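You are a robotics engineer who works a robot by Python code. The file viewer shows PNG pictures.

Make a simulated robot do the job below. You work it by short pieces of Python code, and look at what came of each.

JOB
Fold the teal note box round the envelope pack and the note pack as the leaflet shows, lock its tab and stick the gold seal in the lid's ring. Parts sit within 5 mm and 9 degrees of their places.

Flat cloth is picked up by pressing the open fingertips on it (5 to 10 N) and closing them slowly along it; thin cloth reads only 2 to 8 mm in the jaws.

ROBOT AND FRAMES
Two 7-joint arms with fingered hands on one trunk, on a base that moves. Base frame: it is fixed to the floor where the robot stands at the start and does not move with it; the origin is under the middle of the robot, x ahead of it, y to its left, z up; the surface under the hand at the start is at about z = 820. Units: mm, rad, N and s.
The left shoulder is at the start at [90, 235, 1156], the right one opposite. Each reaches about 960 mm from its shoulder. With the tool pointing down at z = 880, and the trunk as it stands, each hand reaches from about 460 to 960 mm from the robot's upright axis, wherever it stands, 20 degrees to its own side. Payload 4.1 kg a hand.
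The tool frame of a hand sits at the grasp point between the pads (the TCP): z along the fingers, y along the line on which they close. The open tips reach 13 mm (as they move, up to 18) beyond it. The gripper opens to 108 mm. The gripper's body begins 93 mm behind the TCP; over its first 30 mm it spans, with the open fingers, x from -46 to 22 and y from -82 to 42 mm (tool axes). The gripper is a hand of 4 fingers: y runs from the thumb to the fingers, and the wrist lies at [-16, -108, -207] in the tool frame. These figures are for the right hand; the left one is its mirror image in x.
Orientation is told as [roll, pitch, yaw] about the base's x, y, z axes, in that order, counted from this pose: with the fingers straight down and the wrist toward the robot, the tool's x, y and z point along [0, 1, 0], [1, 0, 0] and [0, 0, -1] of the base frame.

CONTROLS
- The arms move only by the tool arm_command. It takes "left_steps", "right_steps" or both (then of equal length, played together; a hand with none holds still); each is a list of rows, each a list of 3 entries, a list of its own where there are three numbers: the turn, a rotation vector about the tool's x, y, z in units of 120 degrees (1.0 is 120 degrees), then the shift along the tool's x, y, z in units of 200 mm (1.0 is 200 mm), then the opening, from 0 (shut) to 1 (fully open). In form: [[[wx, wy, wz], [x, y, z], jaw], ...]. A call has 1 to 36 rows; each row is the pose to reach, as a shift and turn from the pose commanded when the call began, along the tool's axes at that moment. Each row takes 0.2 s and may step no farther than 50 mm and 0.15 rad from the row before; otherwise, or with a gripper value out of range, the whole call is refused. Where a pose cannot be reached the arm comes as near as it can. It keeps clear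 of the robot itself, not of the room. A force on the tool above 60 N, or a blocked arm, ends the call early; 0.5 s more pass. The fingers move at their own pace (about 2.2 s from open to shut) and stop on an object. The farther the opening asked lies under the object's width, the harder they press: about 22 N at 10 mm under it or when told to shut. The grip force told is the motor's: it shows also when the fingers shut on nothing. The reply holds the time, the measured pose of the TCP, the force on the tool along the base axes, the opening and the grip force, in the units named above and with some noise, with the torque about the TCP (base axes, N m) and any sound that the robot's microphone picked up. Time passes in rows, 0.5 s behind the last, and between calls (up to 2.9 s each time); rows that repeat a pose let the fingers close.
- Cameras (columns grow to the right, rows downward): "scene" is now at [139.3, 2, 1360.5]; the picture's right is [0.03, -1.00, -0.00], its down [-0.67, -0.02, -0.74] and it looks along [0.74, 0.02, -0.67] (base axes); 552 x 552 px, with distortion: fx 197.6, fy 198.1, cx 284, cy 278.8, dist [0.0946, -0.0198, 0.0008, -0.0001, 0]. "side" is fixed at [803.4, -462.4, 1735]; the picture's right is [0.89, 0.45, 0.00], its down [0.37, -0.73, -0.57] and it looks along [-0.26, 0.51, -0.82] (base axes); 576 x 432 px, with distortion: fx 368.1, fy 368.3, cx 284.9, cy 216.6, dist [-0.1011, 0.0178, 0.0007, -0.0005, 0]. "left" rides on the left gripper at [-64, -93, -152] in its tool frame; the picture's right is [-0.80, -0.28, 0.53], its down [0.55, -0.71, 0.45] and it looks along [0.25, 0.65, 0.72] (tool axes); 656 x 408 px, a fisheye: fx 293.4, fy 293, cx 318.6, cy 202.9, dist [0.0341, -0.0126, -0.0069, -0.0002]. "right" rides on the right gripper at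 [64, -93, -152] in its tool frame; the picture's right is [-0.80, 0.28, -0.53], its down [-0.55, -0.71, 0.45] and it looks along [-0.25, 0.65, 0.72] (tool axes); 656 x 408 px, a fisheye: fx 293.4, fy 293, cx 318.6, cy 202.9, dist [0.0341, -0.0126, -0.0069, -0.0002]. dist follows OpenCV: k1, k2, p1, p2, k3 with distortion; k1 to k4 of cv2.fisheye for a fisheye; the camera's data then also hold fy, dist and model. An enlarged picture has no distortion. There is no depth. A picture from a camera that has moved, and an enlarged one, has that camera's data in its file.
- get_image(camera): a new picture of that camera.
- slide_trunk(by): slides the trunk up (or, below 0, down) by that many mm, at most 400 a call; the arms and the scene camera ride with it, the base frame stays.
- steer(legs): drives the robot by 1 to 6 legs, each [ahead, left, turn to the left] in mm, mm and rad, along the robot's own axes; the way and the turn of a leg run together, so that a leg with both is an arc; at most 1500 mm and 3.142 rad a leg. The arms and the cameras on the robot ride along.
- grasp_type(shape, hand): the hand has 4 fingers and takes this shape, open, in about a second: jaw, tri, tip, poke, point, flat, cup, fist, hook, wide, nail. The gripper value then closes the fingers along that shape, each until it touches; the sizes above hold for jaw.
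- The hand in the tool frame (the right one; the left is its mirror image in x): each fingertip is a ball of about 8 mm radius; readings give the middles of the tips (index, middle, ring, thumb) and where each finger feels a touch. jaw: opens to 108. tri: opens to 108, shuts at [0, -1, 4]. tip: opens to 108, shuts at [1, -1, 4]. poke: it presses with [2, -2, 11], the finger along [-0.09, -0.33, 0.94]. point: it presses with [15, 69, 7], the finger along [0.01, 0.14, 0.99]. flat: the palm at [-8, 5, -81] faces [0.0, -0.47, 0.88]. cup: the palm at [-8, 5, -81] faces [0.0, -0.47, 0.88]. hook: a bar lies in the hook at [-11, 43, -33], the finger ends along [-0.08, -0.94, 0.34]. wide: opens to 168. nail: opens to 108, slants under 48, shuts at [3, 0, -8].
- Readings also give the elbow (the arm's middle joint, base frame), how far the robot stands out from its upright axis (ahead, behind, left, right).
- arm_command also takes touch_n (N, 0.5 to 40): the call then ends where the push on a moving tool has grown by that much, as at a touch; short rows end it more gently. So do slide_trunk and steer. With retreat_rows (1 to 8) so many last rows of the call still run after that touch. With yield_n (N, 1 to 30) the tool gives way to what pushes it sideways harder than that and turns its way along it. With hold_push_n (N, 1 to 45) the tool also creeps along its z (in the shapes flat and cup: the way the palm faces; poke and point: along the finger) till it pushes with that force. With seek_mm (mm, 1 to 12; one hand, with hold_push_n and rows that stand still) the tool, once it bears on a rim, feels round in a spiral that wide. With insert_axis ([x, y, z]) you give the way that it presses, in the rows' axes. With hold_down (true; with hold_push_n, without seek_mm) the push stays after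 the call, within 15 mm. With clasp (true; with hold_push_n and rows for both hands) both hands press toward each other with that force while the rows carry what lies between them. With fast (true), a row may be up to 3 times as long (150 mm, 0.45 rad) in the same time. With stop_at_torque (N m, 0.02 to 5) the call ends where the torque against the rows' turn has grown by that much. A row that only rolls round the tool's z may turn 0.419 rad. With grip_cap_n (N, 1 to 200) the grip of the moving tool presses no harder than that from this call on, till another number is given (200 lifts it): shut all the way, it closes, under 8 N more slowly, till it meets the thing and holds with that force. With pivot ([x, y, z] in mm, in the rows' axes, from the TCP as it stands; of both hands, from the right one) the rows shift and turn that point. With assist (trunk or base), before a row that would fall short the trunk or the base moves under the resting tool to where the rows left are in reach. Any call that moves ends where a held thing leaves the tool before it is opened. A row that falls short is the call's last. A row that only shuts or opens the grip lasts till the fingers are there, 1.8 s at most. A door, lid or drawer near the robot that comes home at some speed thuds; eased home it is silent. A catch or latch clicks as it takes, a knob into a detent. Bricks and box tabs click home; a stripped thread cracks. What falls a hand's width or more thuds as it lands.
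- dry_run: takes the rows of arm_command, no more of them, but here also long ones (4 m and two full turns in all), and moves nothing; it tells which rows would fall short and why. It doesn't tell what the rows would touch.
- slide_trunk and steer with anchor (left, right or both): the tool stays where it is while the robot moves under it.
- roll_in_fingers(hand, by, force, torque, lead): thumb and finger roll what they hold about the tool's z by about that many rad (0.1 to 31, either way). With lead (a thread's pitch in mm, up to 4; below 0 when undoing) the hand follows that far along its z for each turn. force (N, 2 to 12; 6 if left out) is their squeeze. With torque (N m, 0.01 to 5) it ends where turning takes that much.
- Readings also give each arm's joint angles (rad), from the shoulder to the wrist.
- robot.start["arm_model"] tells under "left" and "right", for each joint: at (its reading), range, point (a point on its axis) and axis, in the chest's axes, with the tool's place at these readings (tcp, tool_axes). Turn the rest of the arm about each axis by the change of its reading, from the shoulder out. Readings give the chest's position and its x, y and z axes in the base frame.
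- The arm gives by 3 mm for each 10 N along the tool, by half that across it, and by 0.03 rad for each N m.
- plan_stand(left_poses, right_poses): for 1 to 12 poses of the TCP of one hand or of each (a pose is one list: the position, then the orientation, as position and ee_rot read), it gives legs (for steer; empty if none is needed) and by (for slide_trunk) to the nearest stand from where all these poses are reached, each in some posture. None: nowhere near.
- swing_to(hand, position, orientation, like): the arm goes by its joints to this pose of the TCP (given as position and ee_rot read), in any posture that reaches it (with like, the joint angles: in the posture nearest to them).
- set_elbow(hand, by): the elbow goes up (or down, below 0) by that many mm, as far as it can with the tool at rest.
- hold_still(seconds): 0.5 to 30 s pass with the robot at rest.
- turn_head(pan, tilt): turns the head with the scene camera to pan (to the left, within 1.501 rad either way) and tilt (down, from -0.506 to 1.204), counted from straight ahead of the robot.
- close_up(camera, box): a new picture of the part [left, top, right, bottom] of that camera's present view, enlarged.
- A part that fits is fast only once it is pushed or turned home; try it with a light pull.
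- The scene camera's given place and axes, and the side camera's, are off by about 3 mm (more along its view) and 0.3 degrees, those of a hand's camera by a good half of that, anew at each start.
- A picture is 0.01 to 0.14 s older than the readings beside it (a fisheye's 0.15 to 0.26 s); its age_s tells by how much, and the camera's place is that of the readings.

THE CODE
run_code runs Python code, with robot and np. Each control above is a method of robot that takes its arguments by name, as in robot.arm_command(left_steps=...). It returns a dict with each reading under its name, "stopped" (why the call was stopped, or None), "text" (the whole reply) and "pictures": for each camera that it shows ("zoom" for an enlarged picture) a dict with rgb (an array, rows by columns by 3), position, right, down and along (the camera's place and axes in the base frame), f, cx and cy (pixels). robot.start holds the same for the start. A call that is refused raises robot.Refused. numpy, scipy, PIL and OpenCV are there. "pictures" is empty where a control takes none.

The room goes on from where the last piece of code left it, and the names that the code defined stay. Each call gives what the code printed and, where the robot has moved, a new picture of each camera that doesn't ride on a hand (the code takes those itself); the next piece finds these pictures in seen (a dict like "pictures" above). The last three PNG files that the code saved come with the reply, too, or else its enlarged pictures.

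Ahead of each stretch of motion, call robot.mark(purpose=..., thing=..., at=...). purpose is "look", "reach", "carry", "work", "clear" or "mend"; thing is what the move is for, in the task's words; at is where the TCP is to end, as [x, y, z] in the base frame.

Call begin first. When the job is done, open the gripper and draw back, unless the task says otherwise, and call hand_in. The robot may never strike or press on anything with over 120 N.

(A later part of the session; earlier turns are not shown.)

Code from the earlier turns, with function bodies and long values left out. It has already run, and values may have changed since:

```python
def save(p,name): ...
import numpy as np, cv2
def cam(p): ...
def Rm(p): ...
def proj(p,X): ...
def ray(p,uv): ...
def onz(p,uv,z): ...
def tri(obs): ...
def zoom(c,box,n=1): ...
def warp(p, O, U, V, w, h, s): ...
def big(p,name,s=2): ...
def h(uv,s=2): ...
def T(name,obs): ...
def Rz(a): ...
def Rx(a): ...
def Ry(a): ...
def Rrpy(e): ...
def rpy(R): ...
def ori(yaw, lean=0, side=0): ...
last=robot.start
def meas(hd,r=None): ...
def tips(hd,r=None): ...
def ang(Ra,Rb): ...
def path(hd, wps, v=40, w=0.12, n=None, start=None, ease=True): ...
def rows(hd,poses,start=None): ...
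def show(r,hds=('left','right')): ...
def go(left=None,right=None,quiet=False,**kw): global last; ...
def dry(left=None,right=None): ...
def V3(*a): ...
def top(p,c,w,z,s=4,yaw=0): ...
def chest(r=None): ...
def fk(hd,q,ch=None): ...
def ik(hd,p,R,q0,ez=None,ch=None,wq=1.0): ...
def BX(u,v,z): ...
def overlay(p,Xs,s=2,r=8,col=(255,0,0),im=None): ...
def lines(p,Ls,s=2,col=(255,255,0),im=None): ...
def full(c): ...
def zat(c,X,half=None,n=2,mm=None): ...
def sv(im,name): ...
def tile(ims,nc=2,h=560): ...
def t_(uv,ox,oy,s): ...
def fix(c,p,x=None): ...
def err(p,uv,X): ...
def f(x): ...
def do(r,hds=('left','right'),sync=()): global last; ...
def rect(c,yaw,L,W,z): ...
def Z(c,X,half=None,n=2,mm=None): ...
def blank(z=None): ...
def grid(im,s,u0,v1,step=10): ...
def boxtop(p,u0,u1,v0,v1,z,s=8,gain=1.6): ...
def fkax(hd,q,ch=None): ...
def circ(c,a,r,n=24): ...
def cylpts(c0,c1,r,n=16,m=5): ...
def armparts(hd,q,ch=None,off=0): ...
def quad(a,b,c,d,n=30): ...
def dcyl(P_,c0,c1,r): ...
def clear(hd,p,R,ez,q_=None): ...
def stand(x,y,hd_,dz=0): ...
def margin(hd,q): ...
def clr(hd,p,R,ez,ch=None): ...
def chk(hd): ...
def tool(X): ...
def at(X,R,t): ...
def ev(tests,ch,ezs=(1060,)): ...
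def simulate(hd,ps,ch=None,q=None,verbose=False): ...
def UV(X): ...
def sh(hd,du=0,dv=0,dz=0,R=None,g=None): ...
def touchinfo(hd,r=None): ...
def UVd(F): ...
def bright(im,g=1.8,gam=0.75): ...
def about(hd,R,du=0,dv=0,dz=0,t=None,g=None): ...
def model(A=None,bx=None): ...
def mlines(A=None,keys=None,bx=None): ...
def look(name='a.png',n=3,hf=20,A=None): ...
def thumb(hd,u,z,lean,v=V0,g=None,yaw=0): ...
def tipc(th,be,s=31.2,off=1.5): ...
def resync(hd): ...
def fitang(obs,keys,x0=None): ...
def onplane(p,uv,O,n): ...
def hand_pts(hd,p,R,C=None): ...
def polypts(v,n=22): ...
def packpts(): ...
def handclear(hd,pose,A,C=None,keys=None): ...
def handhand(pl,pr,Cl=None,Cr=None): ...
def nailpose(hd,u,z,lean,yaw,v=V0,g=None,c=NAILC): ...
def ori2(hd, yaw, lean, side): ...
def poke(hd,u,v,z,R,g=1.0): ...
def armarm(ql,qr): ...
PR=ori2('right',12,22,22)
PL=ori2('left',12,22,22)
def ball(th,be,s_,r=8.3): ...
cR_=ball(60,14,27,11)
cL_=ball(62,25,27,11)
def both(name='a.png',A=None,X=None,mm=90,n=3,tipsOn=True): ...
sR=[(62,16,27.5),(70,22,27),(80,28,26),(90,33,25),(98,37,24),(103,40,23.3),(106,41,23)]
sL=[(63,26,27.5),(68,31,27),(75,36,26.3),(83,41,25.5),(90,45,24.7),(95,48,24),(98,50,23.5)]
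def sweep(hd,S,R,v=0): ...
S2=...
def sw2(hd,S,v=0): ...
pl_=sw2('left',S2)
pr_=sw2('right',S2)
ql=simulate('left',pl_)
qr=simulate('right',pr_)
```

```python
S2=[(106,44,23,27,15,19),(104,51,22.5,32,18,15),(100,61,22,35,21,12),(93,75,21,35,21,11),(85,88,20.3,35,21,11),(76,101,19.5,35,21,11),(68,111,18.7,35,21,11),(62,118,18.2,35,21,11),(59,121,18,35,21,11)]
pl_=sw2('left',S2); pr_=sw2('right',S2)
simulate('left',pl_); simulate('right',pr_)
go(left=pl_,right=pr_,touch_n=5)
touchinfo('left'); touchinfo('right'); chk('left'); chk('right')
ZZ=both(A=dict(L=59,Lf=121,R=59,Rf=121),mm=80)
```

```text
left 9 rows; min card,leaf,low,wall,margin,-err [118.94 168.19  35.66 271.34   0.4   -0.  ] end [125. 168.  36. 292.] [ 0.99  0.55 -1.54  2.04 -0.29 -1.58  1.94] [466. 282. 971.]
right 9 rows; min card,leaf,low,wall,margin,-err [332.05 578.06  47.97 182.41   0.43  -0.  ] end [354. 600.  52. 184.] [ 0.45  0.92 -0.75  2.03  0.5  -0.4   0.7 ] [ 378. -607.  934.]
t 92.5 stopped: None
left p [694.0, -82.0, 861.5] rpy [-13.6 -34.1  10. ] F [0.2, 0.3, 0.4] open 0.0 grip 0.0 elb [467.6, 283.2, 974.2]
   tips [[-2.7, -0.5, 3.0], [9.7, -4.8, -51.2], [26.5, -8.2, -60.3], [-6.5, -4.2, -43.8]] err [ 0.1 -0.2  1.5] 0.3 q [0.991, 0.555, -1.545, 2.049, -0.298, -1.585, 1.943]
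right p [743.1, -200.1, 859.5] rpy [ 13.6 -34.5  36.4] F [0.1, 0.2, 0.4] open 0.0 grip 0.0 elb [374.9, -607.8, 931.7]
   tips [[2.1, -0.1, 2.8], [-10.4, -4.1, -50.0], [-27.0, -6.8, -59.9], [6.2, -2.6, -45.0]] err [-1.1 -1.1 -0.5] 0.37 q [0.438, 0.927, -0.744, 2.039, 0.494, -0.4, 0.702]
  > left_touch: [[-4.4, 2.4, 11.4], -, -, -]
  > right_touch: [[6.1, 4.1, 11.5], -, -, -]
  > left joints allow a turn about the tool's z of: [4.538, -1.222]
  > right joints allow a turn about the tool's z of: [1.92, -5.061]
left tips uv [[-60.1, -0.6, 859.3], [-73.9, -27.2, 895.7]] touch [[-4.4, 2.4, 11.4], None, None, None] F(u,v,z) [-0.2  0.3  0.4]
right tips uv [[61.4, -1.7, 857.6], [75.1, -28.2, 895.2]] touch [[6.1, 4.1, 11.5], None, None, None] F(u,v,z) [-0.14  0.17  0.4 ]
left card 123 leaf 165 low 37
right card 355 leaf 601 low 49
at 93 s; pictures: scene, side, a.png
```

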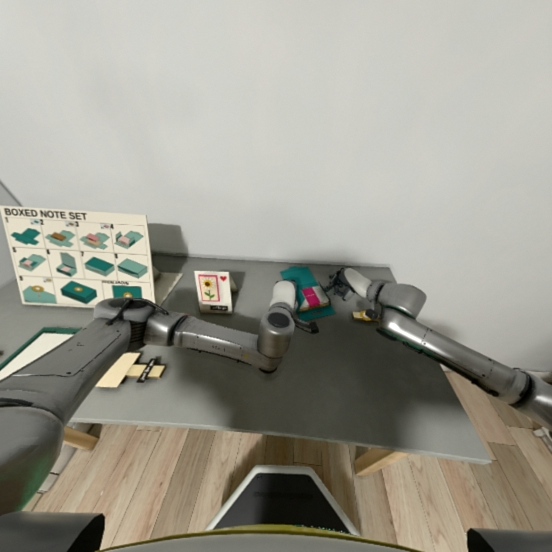

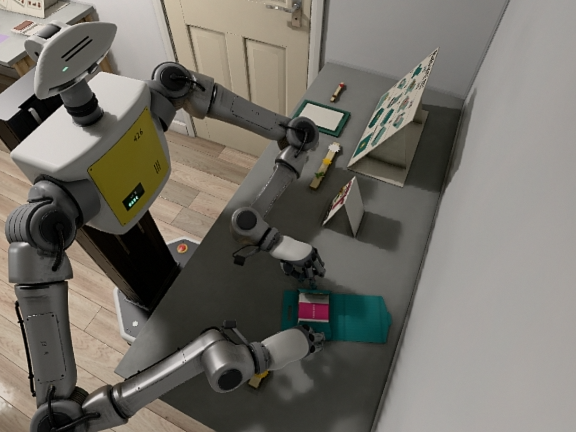

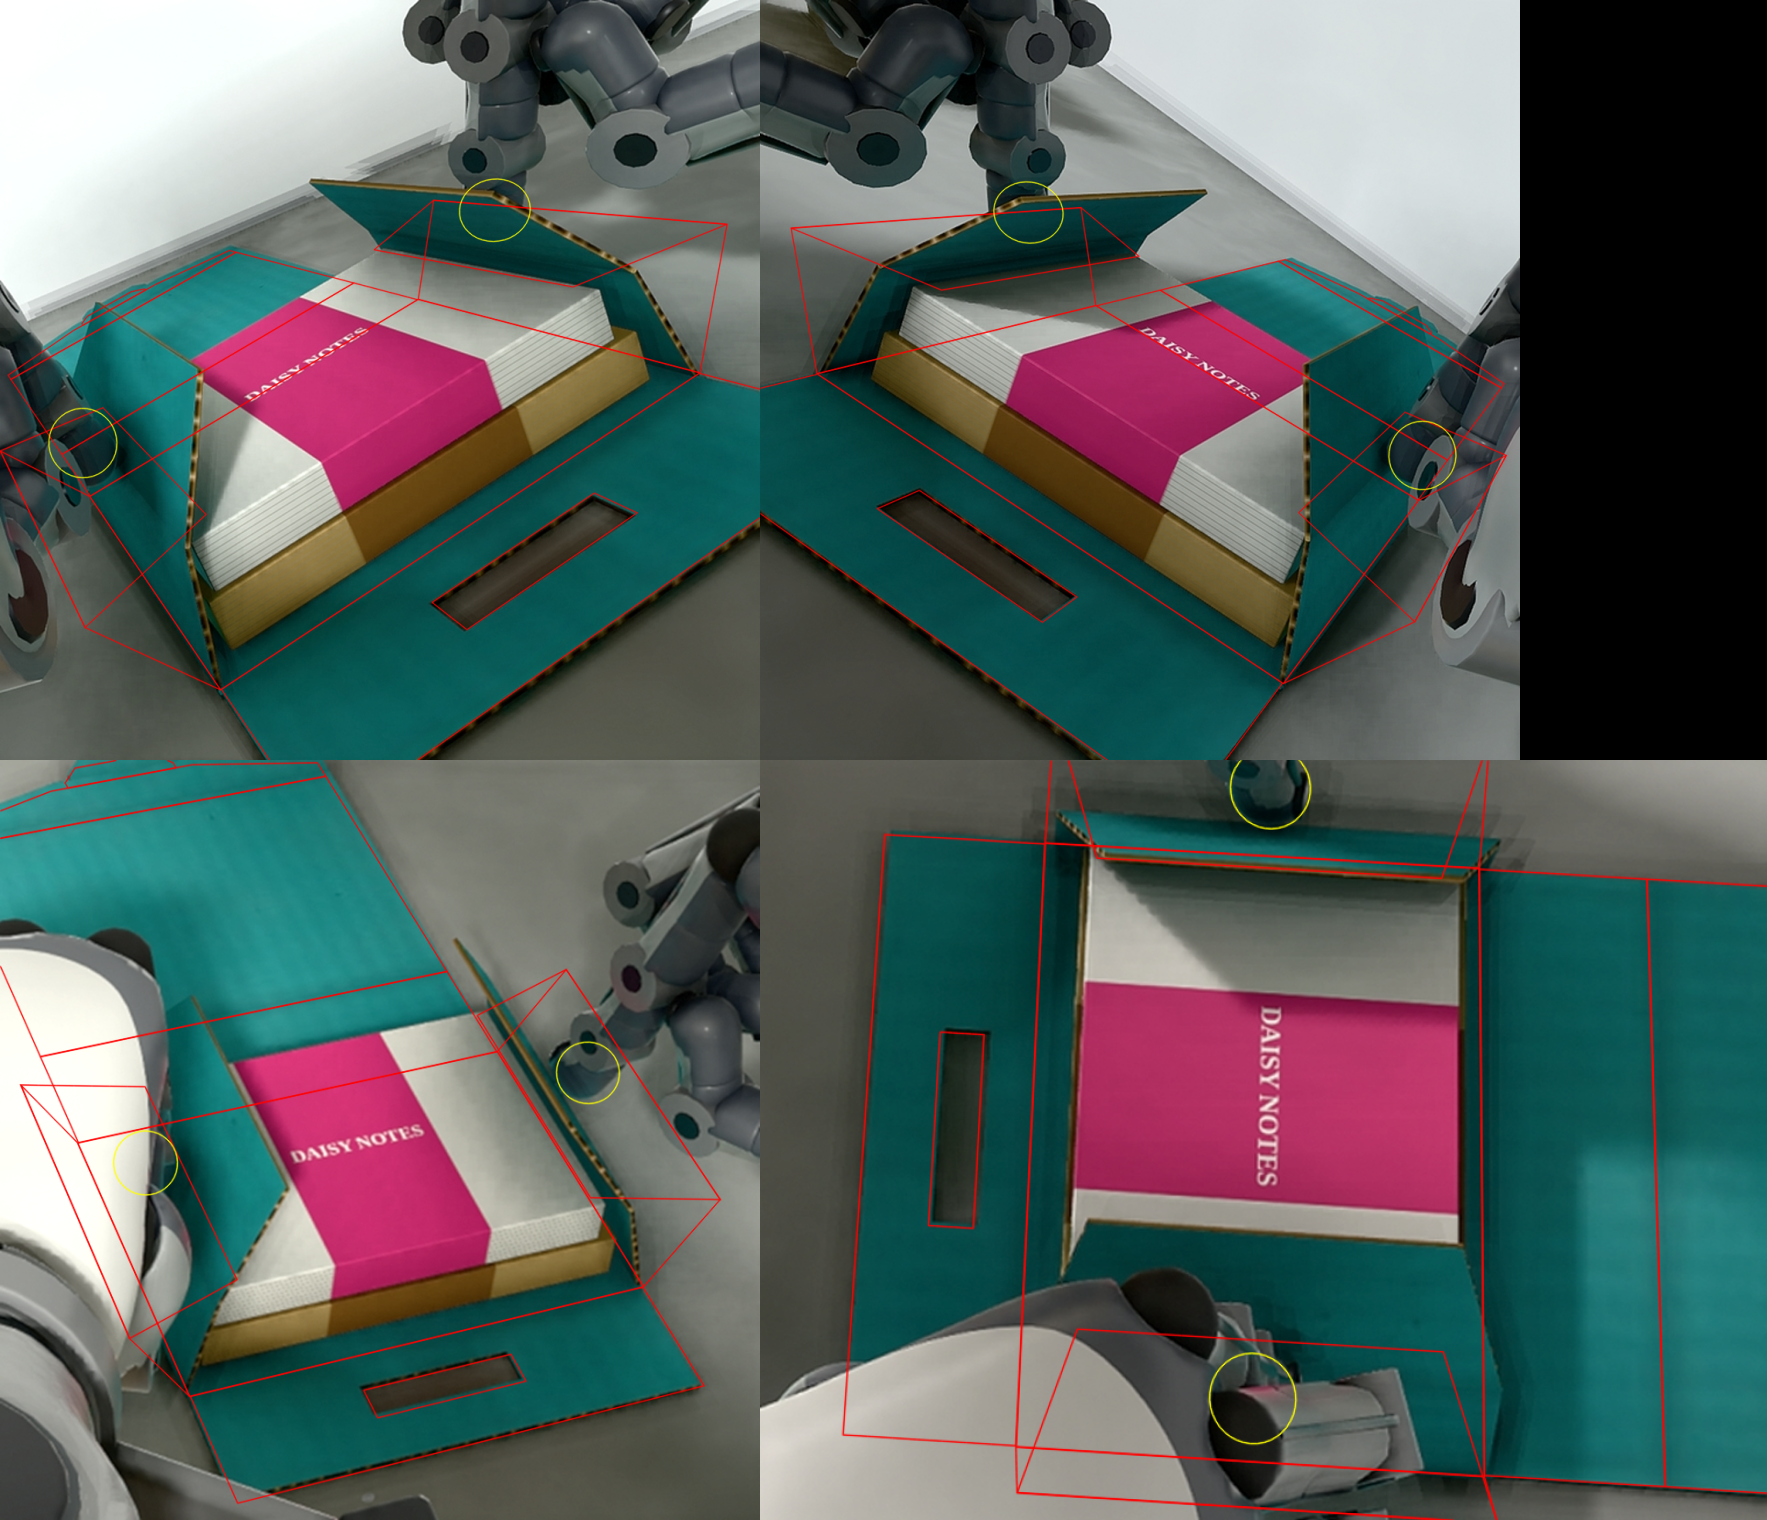

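```python
robot.mark(purpose='mend',thing='dust flaps of the note box',at=BX(59,0,882).tolist())
def sw3(hd,S,v=0):
    sg=1 if hd=='right' else -1
    return [poke(hd,sg*ball(*s_[:4])[0],v,ball(*s_[:4])[1],ori2(hd,21,35,11)) for s_ in S]
S3=[(100,24,16,10),(91,29,27,10),(96,40,27.5,9.5),(101,52,27.5,9),(104,63,27.5,8.3),(104.5,72,27.5,7.8),(103,76,27.5,7.6)]
for hd in ('left','right'): resync(hd)
pl_=sw3('left',S3); pr_=sw3('right',S3); print([ball(*s_).round(1) for s_ in S3])
ql=simulate('left',pl_); qr=simulate('right',pr_); print(armarm(ql,qr))
go(left=pl_,right=pr_,touch_n=5)
touchinfo('left'); touchinfo('right')
ZZ=both(A=dict(L=103,Lf=76,R=103,Rf=76),mm=75)
```

```text
[array([57.2, 51.5]), array([58.1, 61.4]), array([46.7, 59.1]), array([36.3, 53.5]), array([29.8, 47.1]), array([27.2, 42.2]), array([27.6, 41.1])]
left 7 rows; min card,leaf,low,wall,margin,-err [115.01 169.05  39.2  278.62   0.4   -0.  ] end [115. 174.  39. 279.] [ 1.03  0.47 -1.53  1.96 -0.26 -1.58  1.94] [480. 252. 972.]
right 7 rows; min card,leaf,low,wall,margin,-err [321.95 568.46  37.87 184.8    0.44  -0.  ] end [322. 569.  38. 197.] [ 0.45  0.85 -0.75  2.06  0.43 -0.49  0.73] [ 380. -587.  914.]
(49, 'cam', 'cam')
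t 95.8 stopped: None
left p [707.4, -112.2, 862.4] rpy [-13.1 -34.5   9.7] F [-0.2, 0.2, 1.1] open 0.0 grip 0.0 elb [481.7, 252.6, 971.2]
   tips [[-2.9, 1.4, 4.3], [9.7, -4.8, -51.2], [26.5, -8.2, -60.3], [-6.5, -4.2, -43.8]] err [ 0.4  0.2 -1.2] 0.3 q [1.028, 0.475, -1.541, 1.97, -0.265, -1.592, 1.939]
right p [731.7, -168.4, 862.7] rpy [ 13.1 -34.3  36.8] F [-0.5, -0.5, -0.6] open 0.0 grip 0.1 elb [377.8, -586.7, 912.3]
   tips [[1.8, 1.1, 3.0], [-10.4, -4.1, -50.0], [-27.0, -6.8, -59.9], [6.2, -2.6, -45.0]] err [ 0.6  0.  -0.9] 0.2 q [0.44, 0.848, -0.742, 2.075, 0.419, -0.501, 0.728]
  > left_touch: [[-2.4, -2.5, 9.9], -, -, -]
  > right_touch: [[2.3, -3.6, 8.7], -, -, -]
  > left joints allow a turn about the tool's z of: [4.363, -1.222]
  > right joints allow a turn about the tool's z of: [0.698, -5.236]
left tips uv [[-26.1, 1.9, 860.3], [-40.7, -27.1, 896.4]] touch [[-2.4, -2.5, 9.9], None, None, None] F(u,v,z) [-0.26 -0.1   1.1 ]
right tips uv [[27.8, 1.5, 861.2], [41.3, -26.1, 898.6]] touch [[2.3, -3.6, 8.7], None, None, None] F(u,v,z) [ 0.26 -0.66 -0.6 ]
at 96 s; pictures: scene, side, a.png
```

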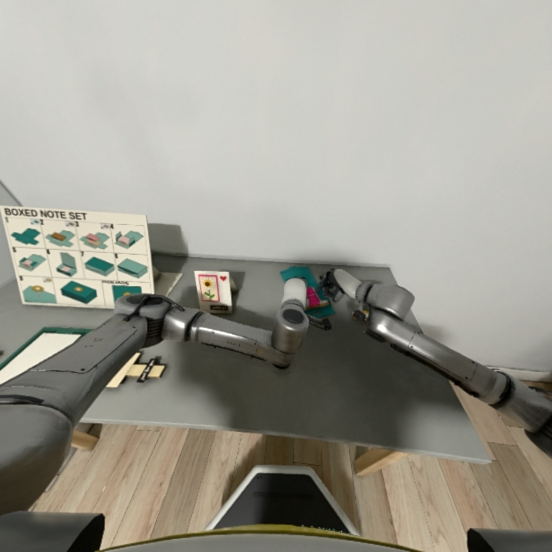

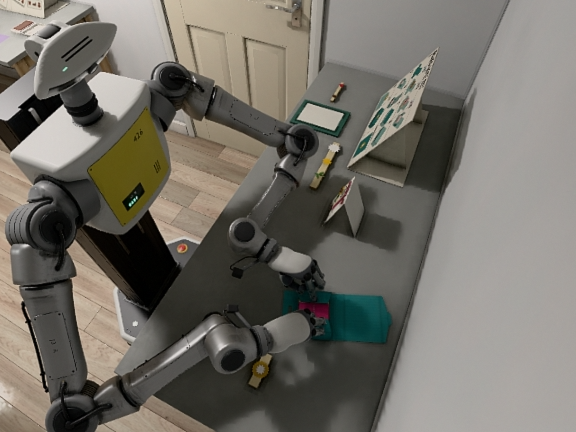

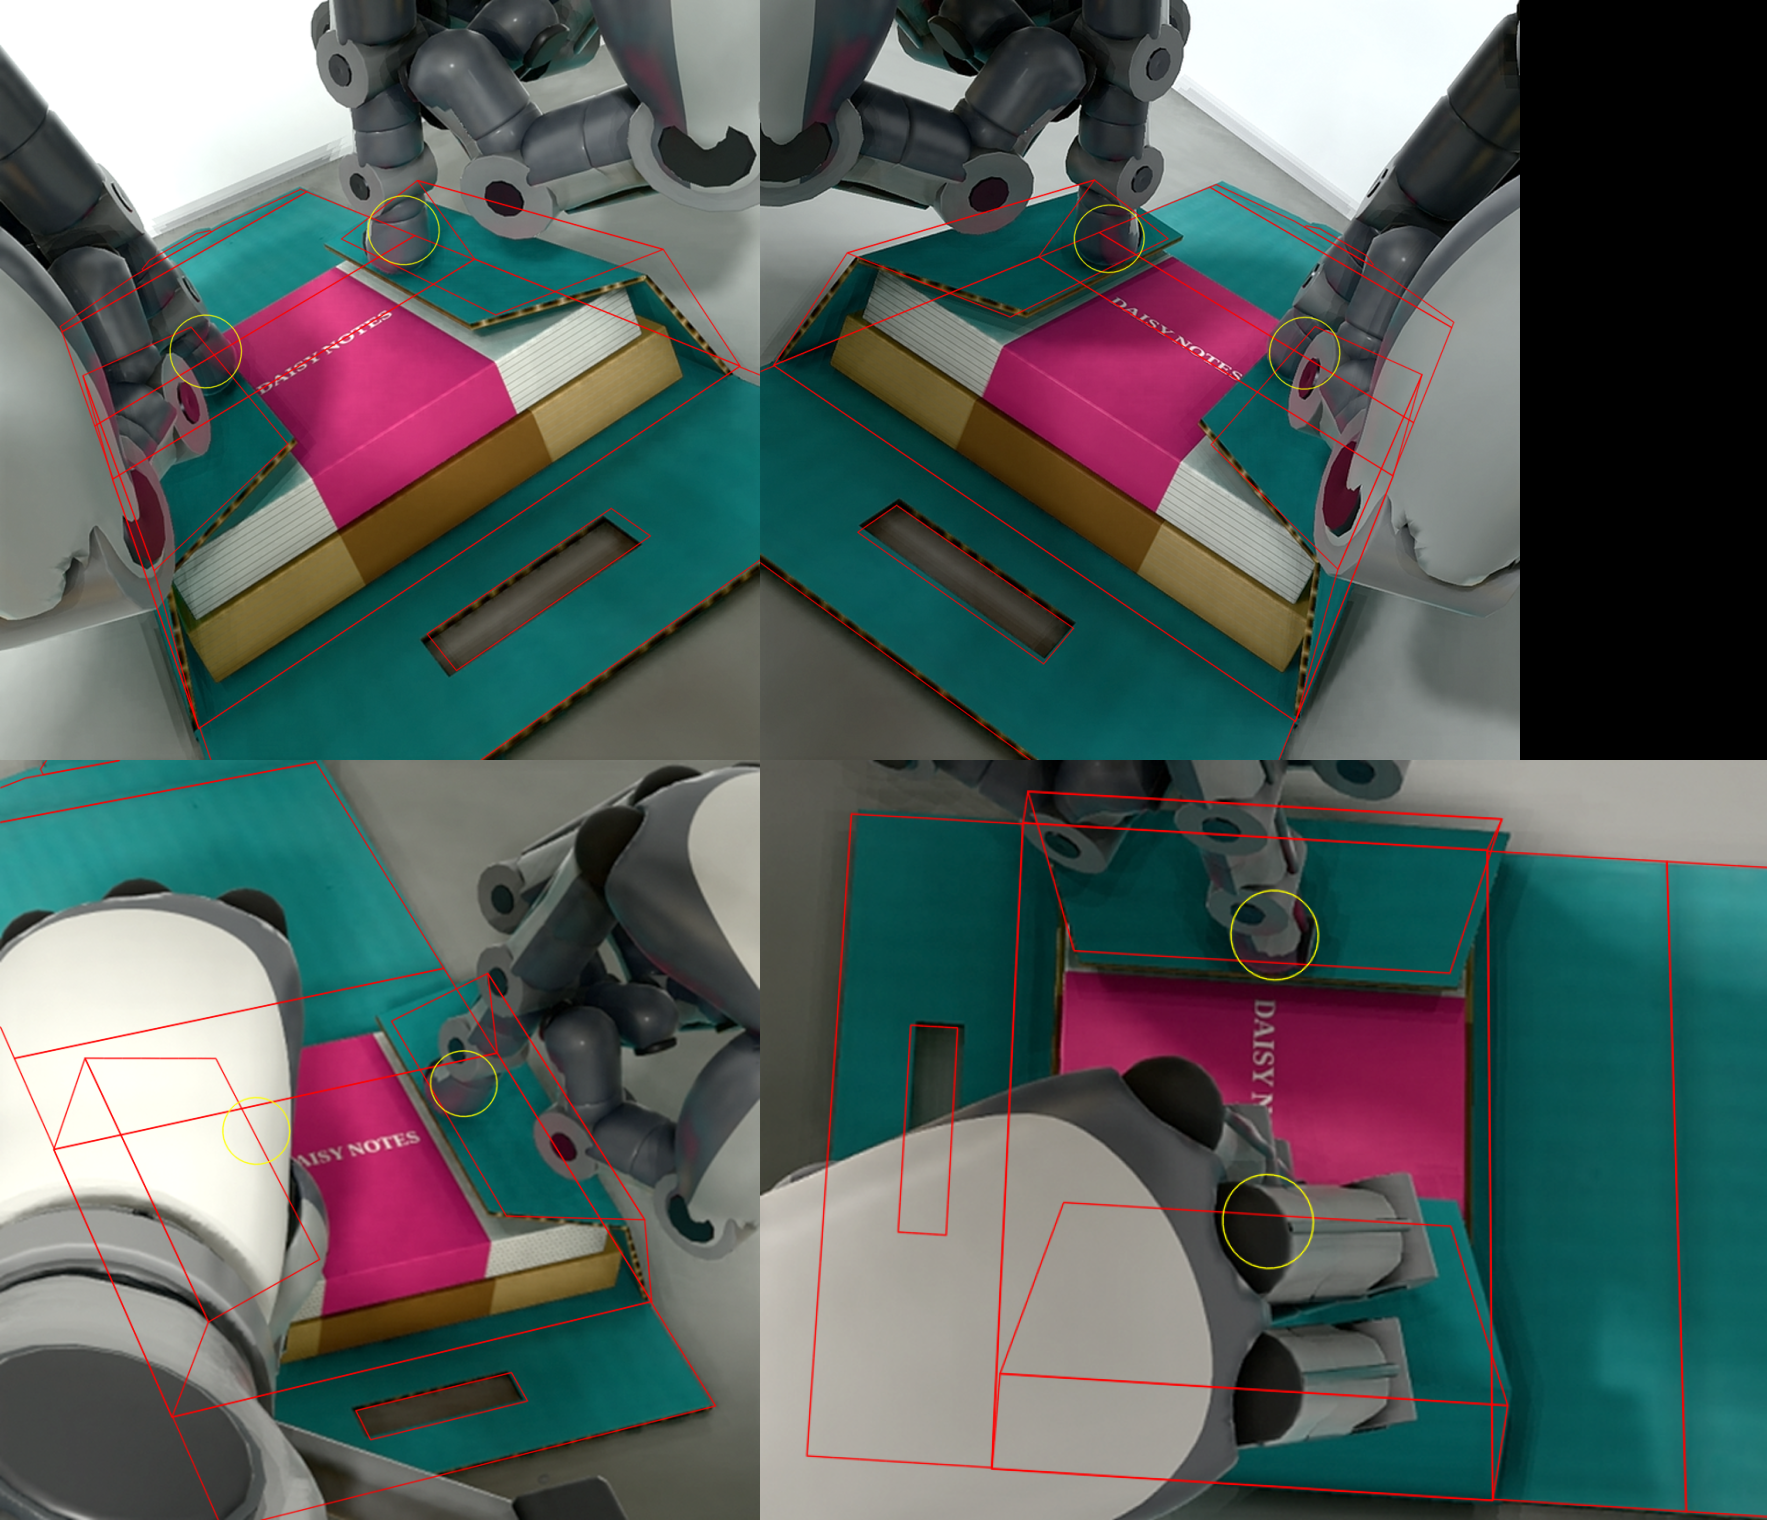

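```python
robot.mark(purpose='work',thing='dust flaps of the note box',at=BX(57,0,859).tolist())
S4=[(104,77,23.5,7.3),(95,87,23.5,7.3),(85,97,23.5,7.3),(75,106.5,23.5,7.3),(66,114.5,23.5,7.3),(60,119.5,23.5,7.3),(57,122,23.5,7.3)]
print([ball(*s_).round(1) for s_ in S4])
go(left=sw3('left',S4),right=sw3('right',S4),touch_n=5)
touchinfo('left'); touchinfo('right')
ZZ=both(A=dict(L=57,Lf=122,R=57,Rf=122),mm=80)
```

```text
[array([30.7, 39.7]), array([35.6, 40.2]), array([41.2, 40.2]), array([46.8, 39.4]), array([51.8, 38.1]), array([54.9, 37. ]), array([56.4, 36.3])]
t 97.9 stopped: None
left p [696.3, -84.8, 858.8] rpy [-13.3 -34.4   9.8] F [0.0, 0.9, 4.4] open 0.0 grip 0.0 elb [472.3, 279.6, 968.2]
   tips [[-1.5, 1.0, 2.5], [9.7, -4.8, -51.2], [26.5, -8.2, -60.3], [-6.5, -4.2, -43.8]] err [ 0.6  1.  -0.1] 0.18 q [1.002, 0.545, -1.553, 2.039, -0.295, -1.59, 1.948]
right p [743.5, -193.5, 860.6] rpy [ 13.1 -34.3  36.8] F [0.6, -0.2, 1.9] open 0.0 grip 0.0 elb [378.0, -603.7, 928.4]
   tips [[2.2, 2.6, 4.3], [-10.4, -4.1, -50.0], [-27.0, -6.8, -59.9], [6.2, -2.6, -45.0]] err [1.  1.4 1.7] 0.2 q [0.447, 0.915, -0.744, 2.044, 0.485, -0.424, 0.705]
  > left_touch: [[-5.3, 4.0, 11.9], -, -, -]
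  > right_touch: [[5.3, 5.2, 11.6], -, -, -]
  > left joints allow a turn about the tool's z of: [4.538, -1.222]
  > right joints allow a turn about the tool's z of: [1.92, -5.236]
left tips uv [[-57.6, 1.8, 857.6], [-70.3, -26.5, 892.8]] touch [[-5.3, 4.0, 11.9], None, None, None] F(u,v,z) [-0.83  0.36  4.4 ]
right tips uv [[54.4, 4.1, 859.0], [69.0, -25.1, 896.5]] touch [[5.3, 5.2, 11.6], None, None, None] F(u,v,z) [0.42 0.47 1.9 ]
at 98 s; pictures: scene, side, a.png
```

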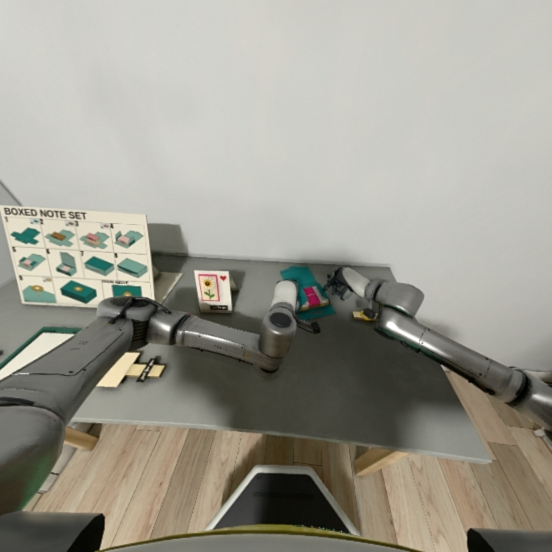

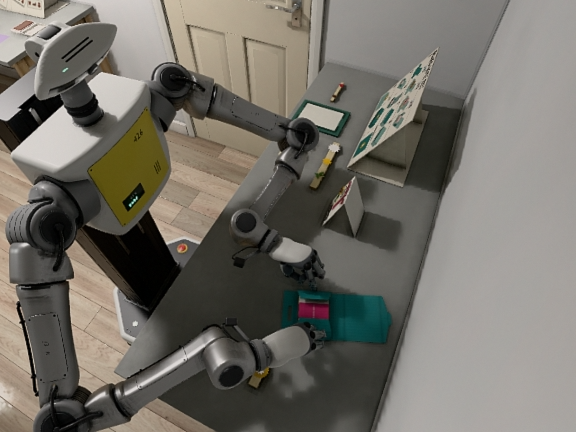

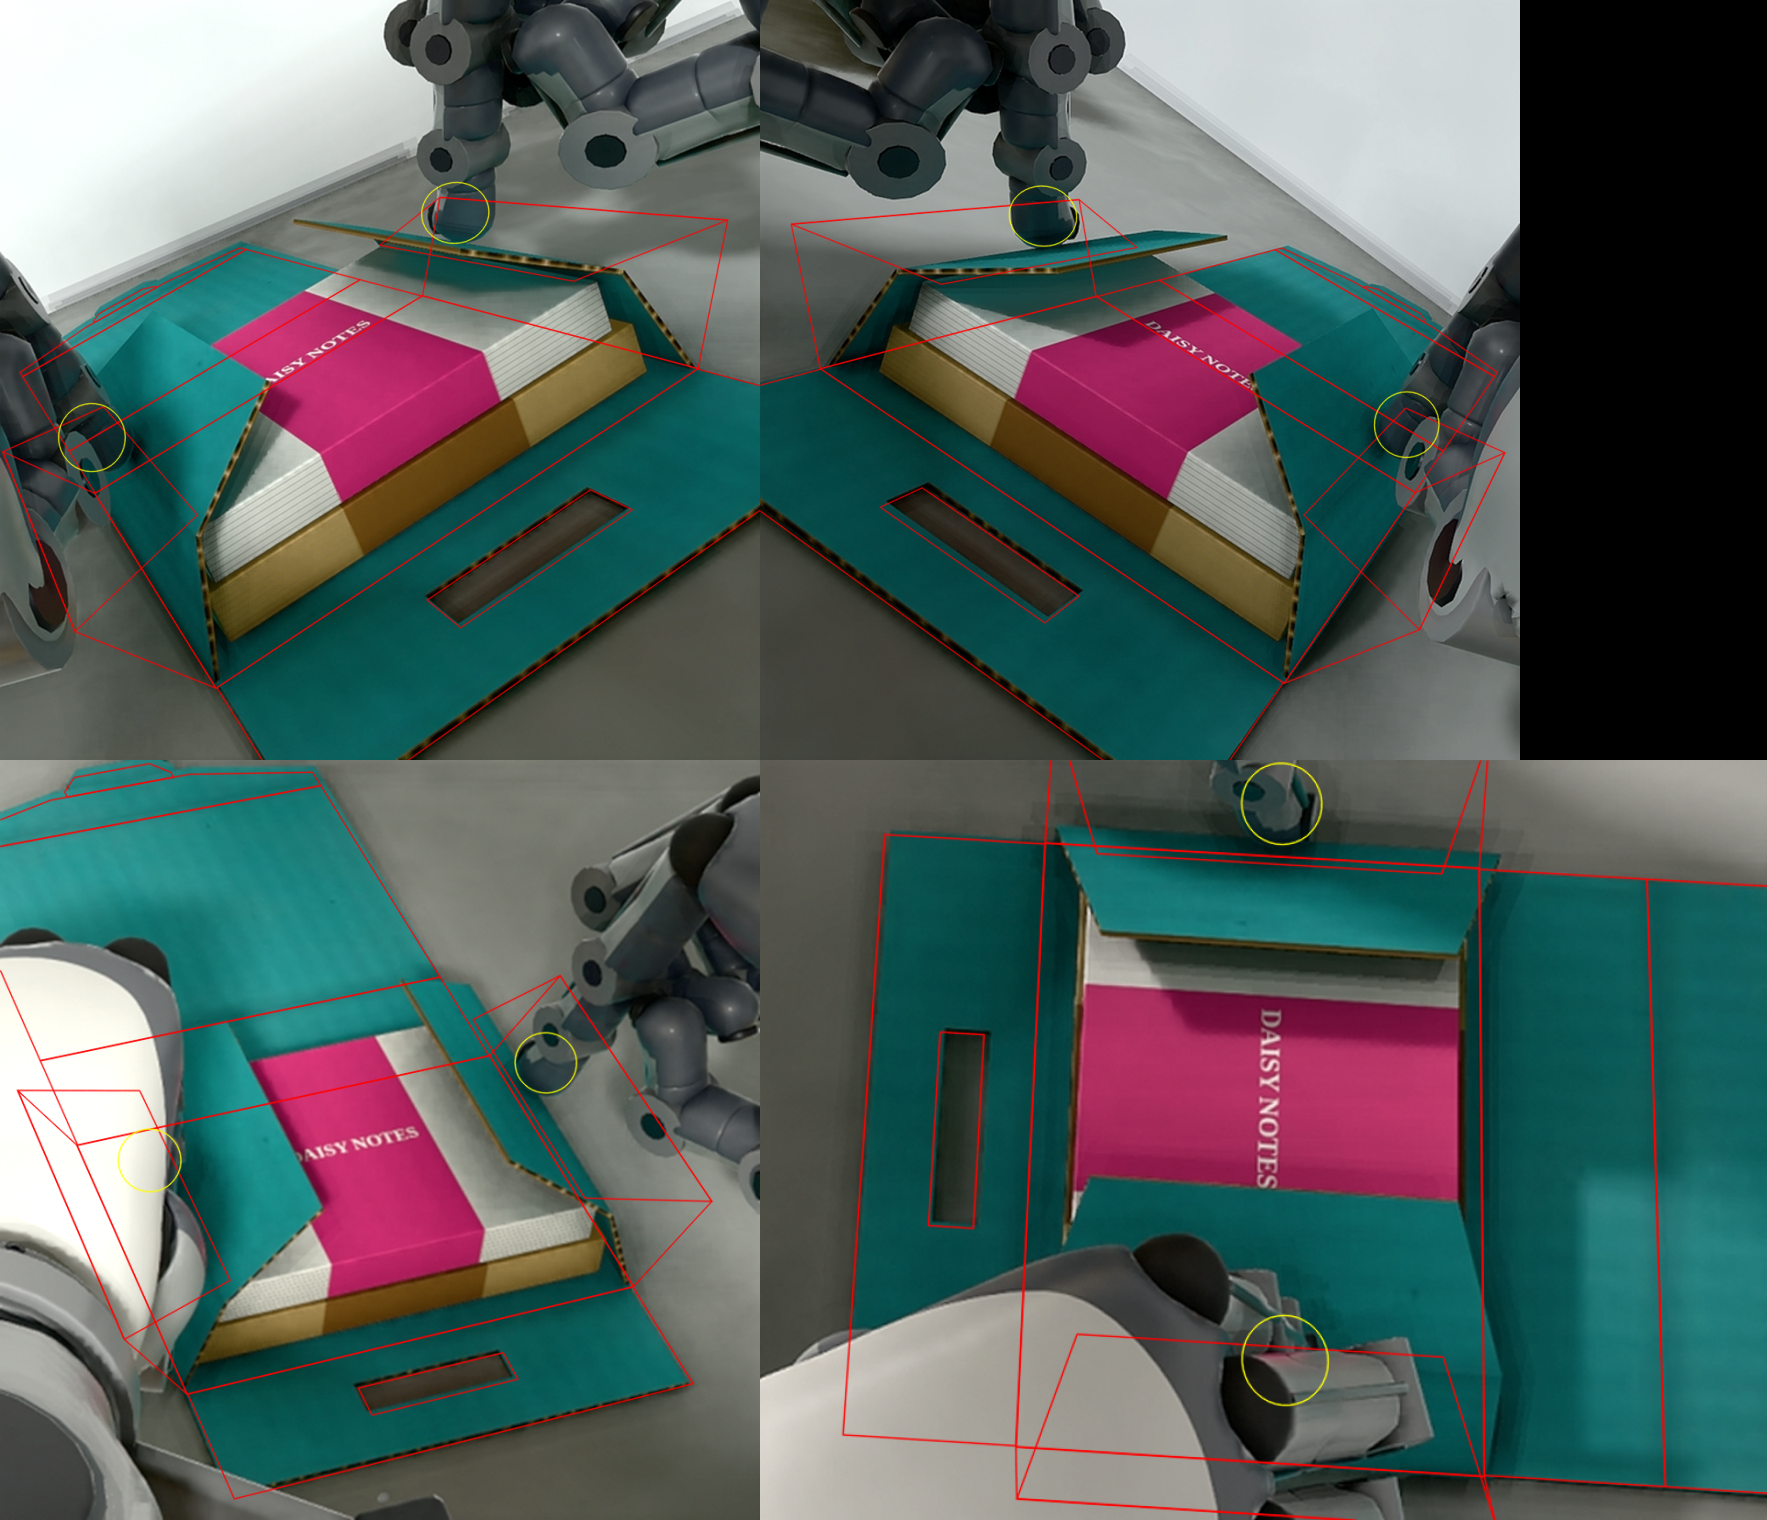

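```python
import inspect
o=both('a.png',A={'L':110,'R':110,'Lf':38,'Rf':38},mm=130)
im=robot.get_image(camera='side')['pictures']['side']['rgb']; im2=robot.get_image(camera='scene')['pictures']['scene']['rgb']
sv(tile([im,im2],2,760),'b.png')
```

```text
at 98 s; pictures: a.png, b.png
```

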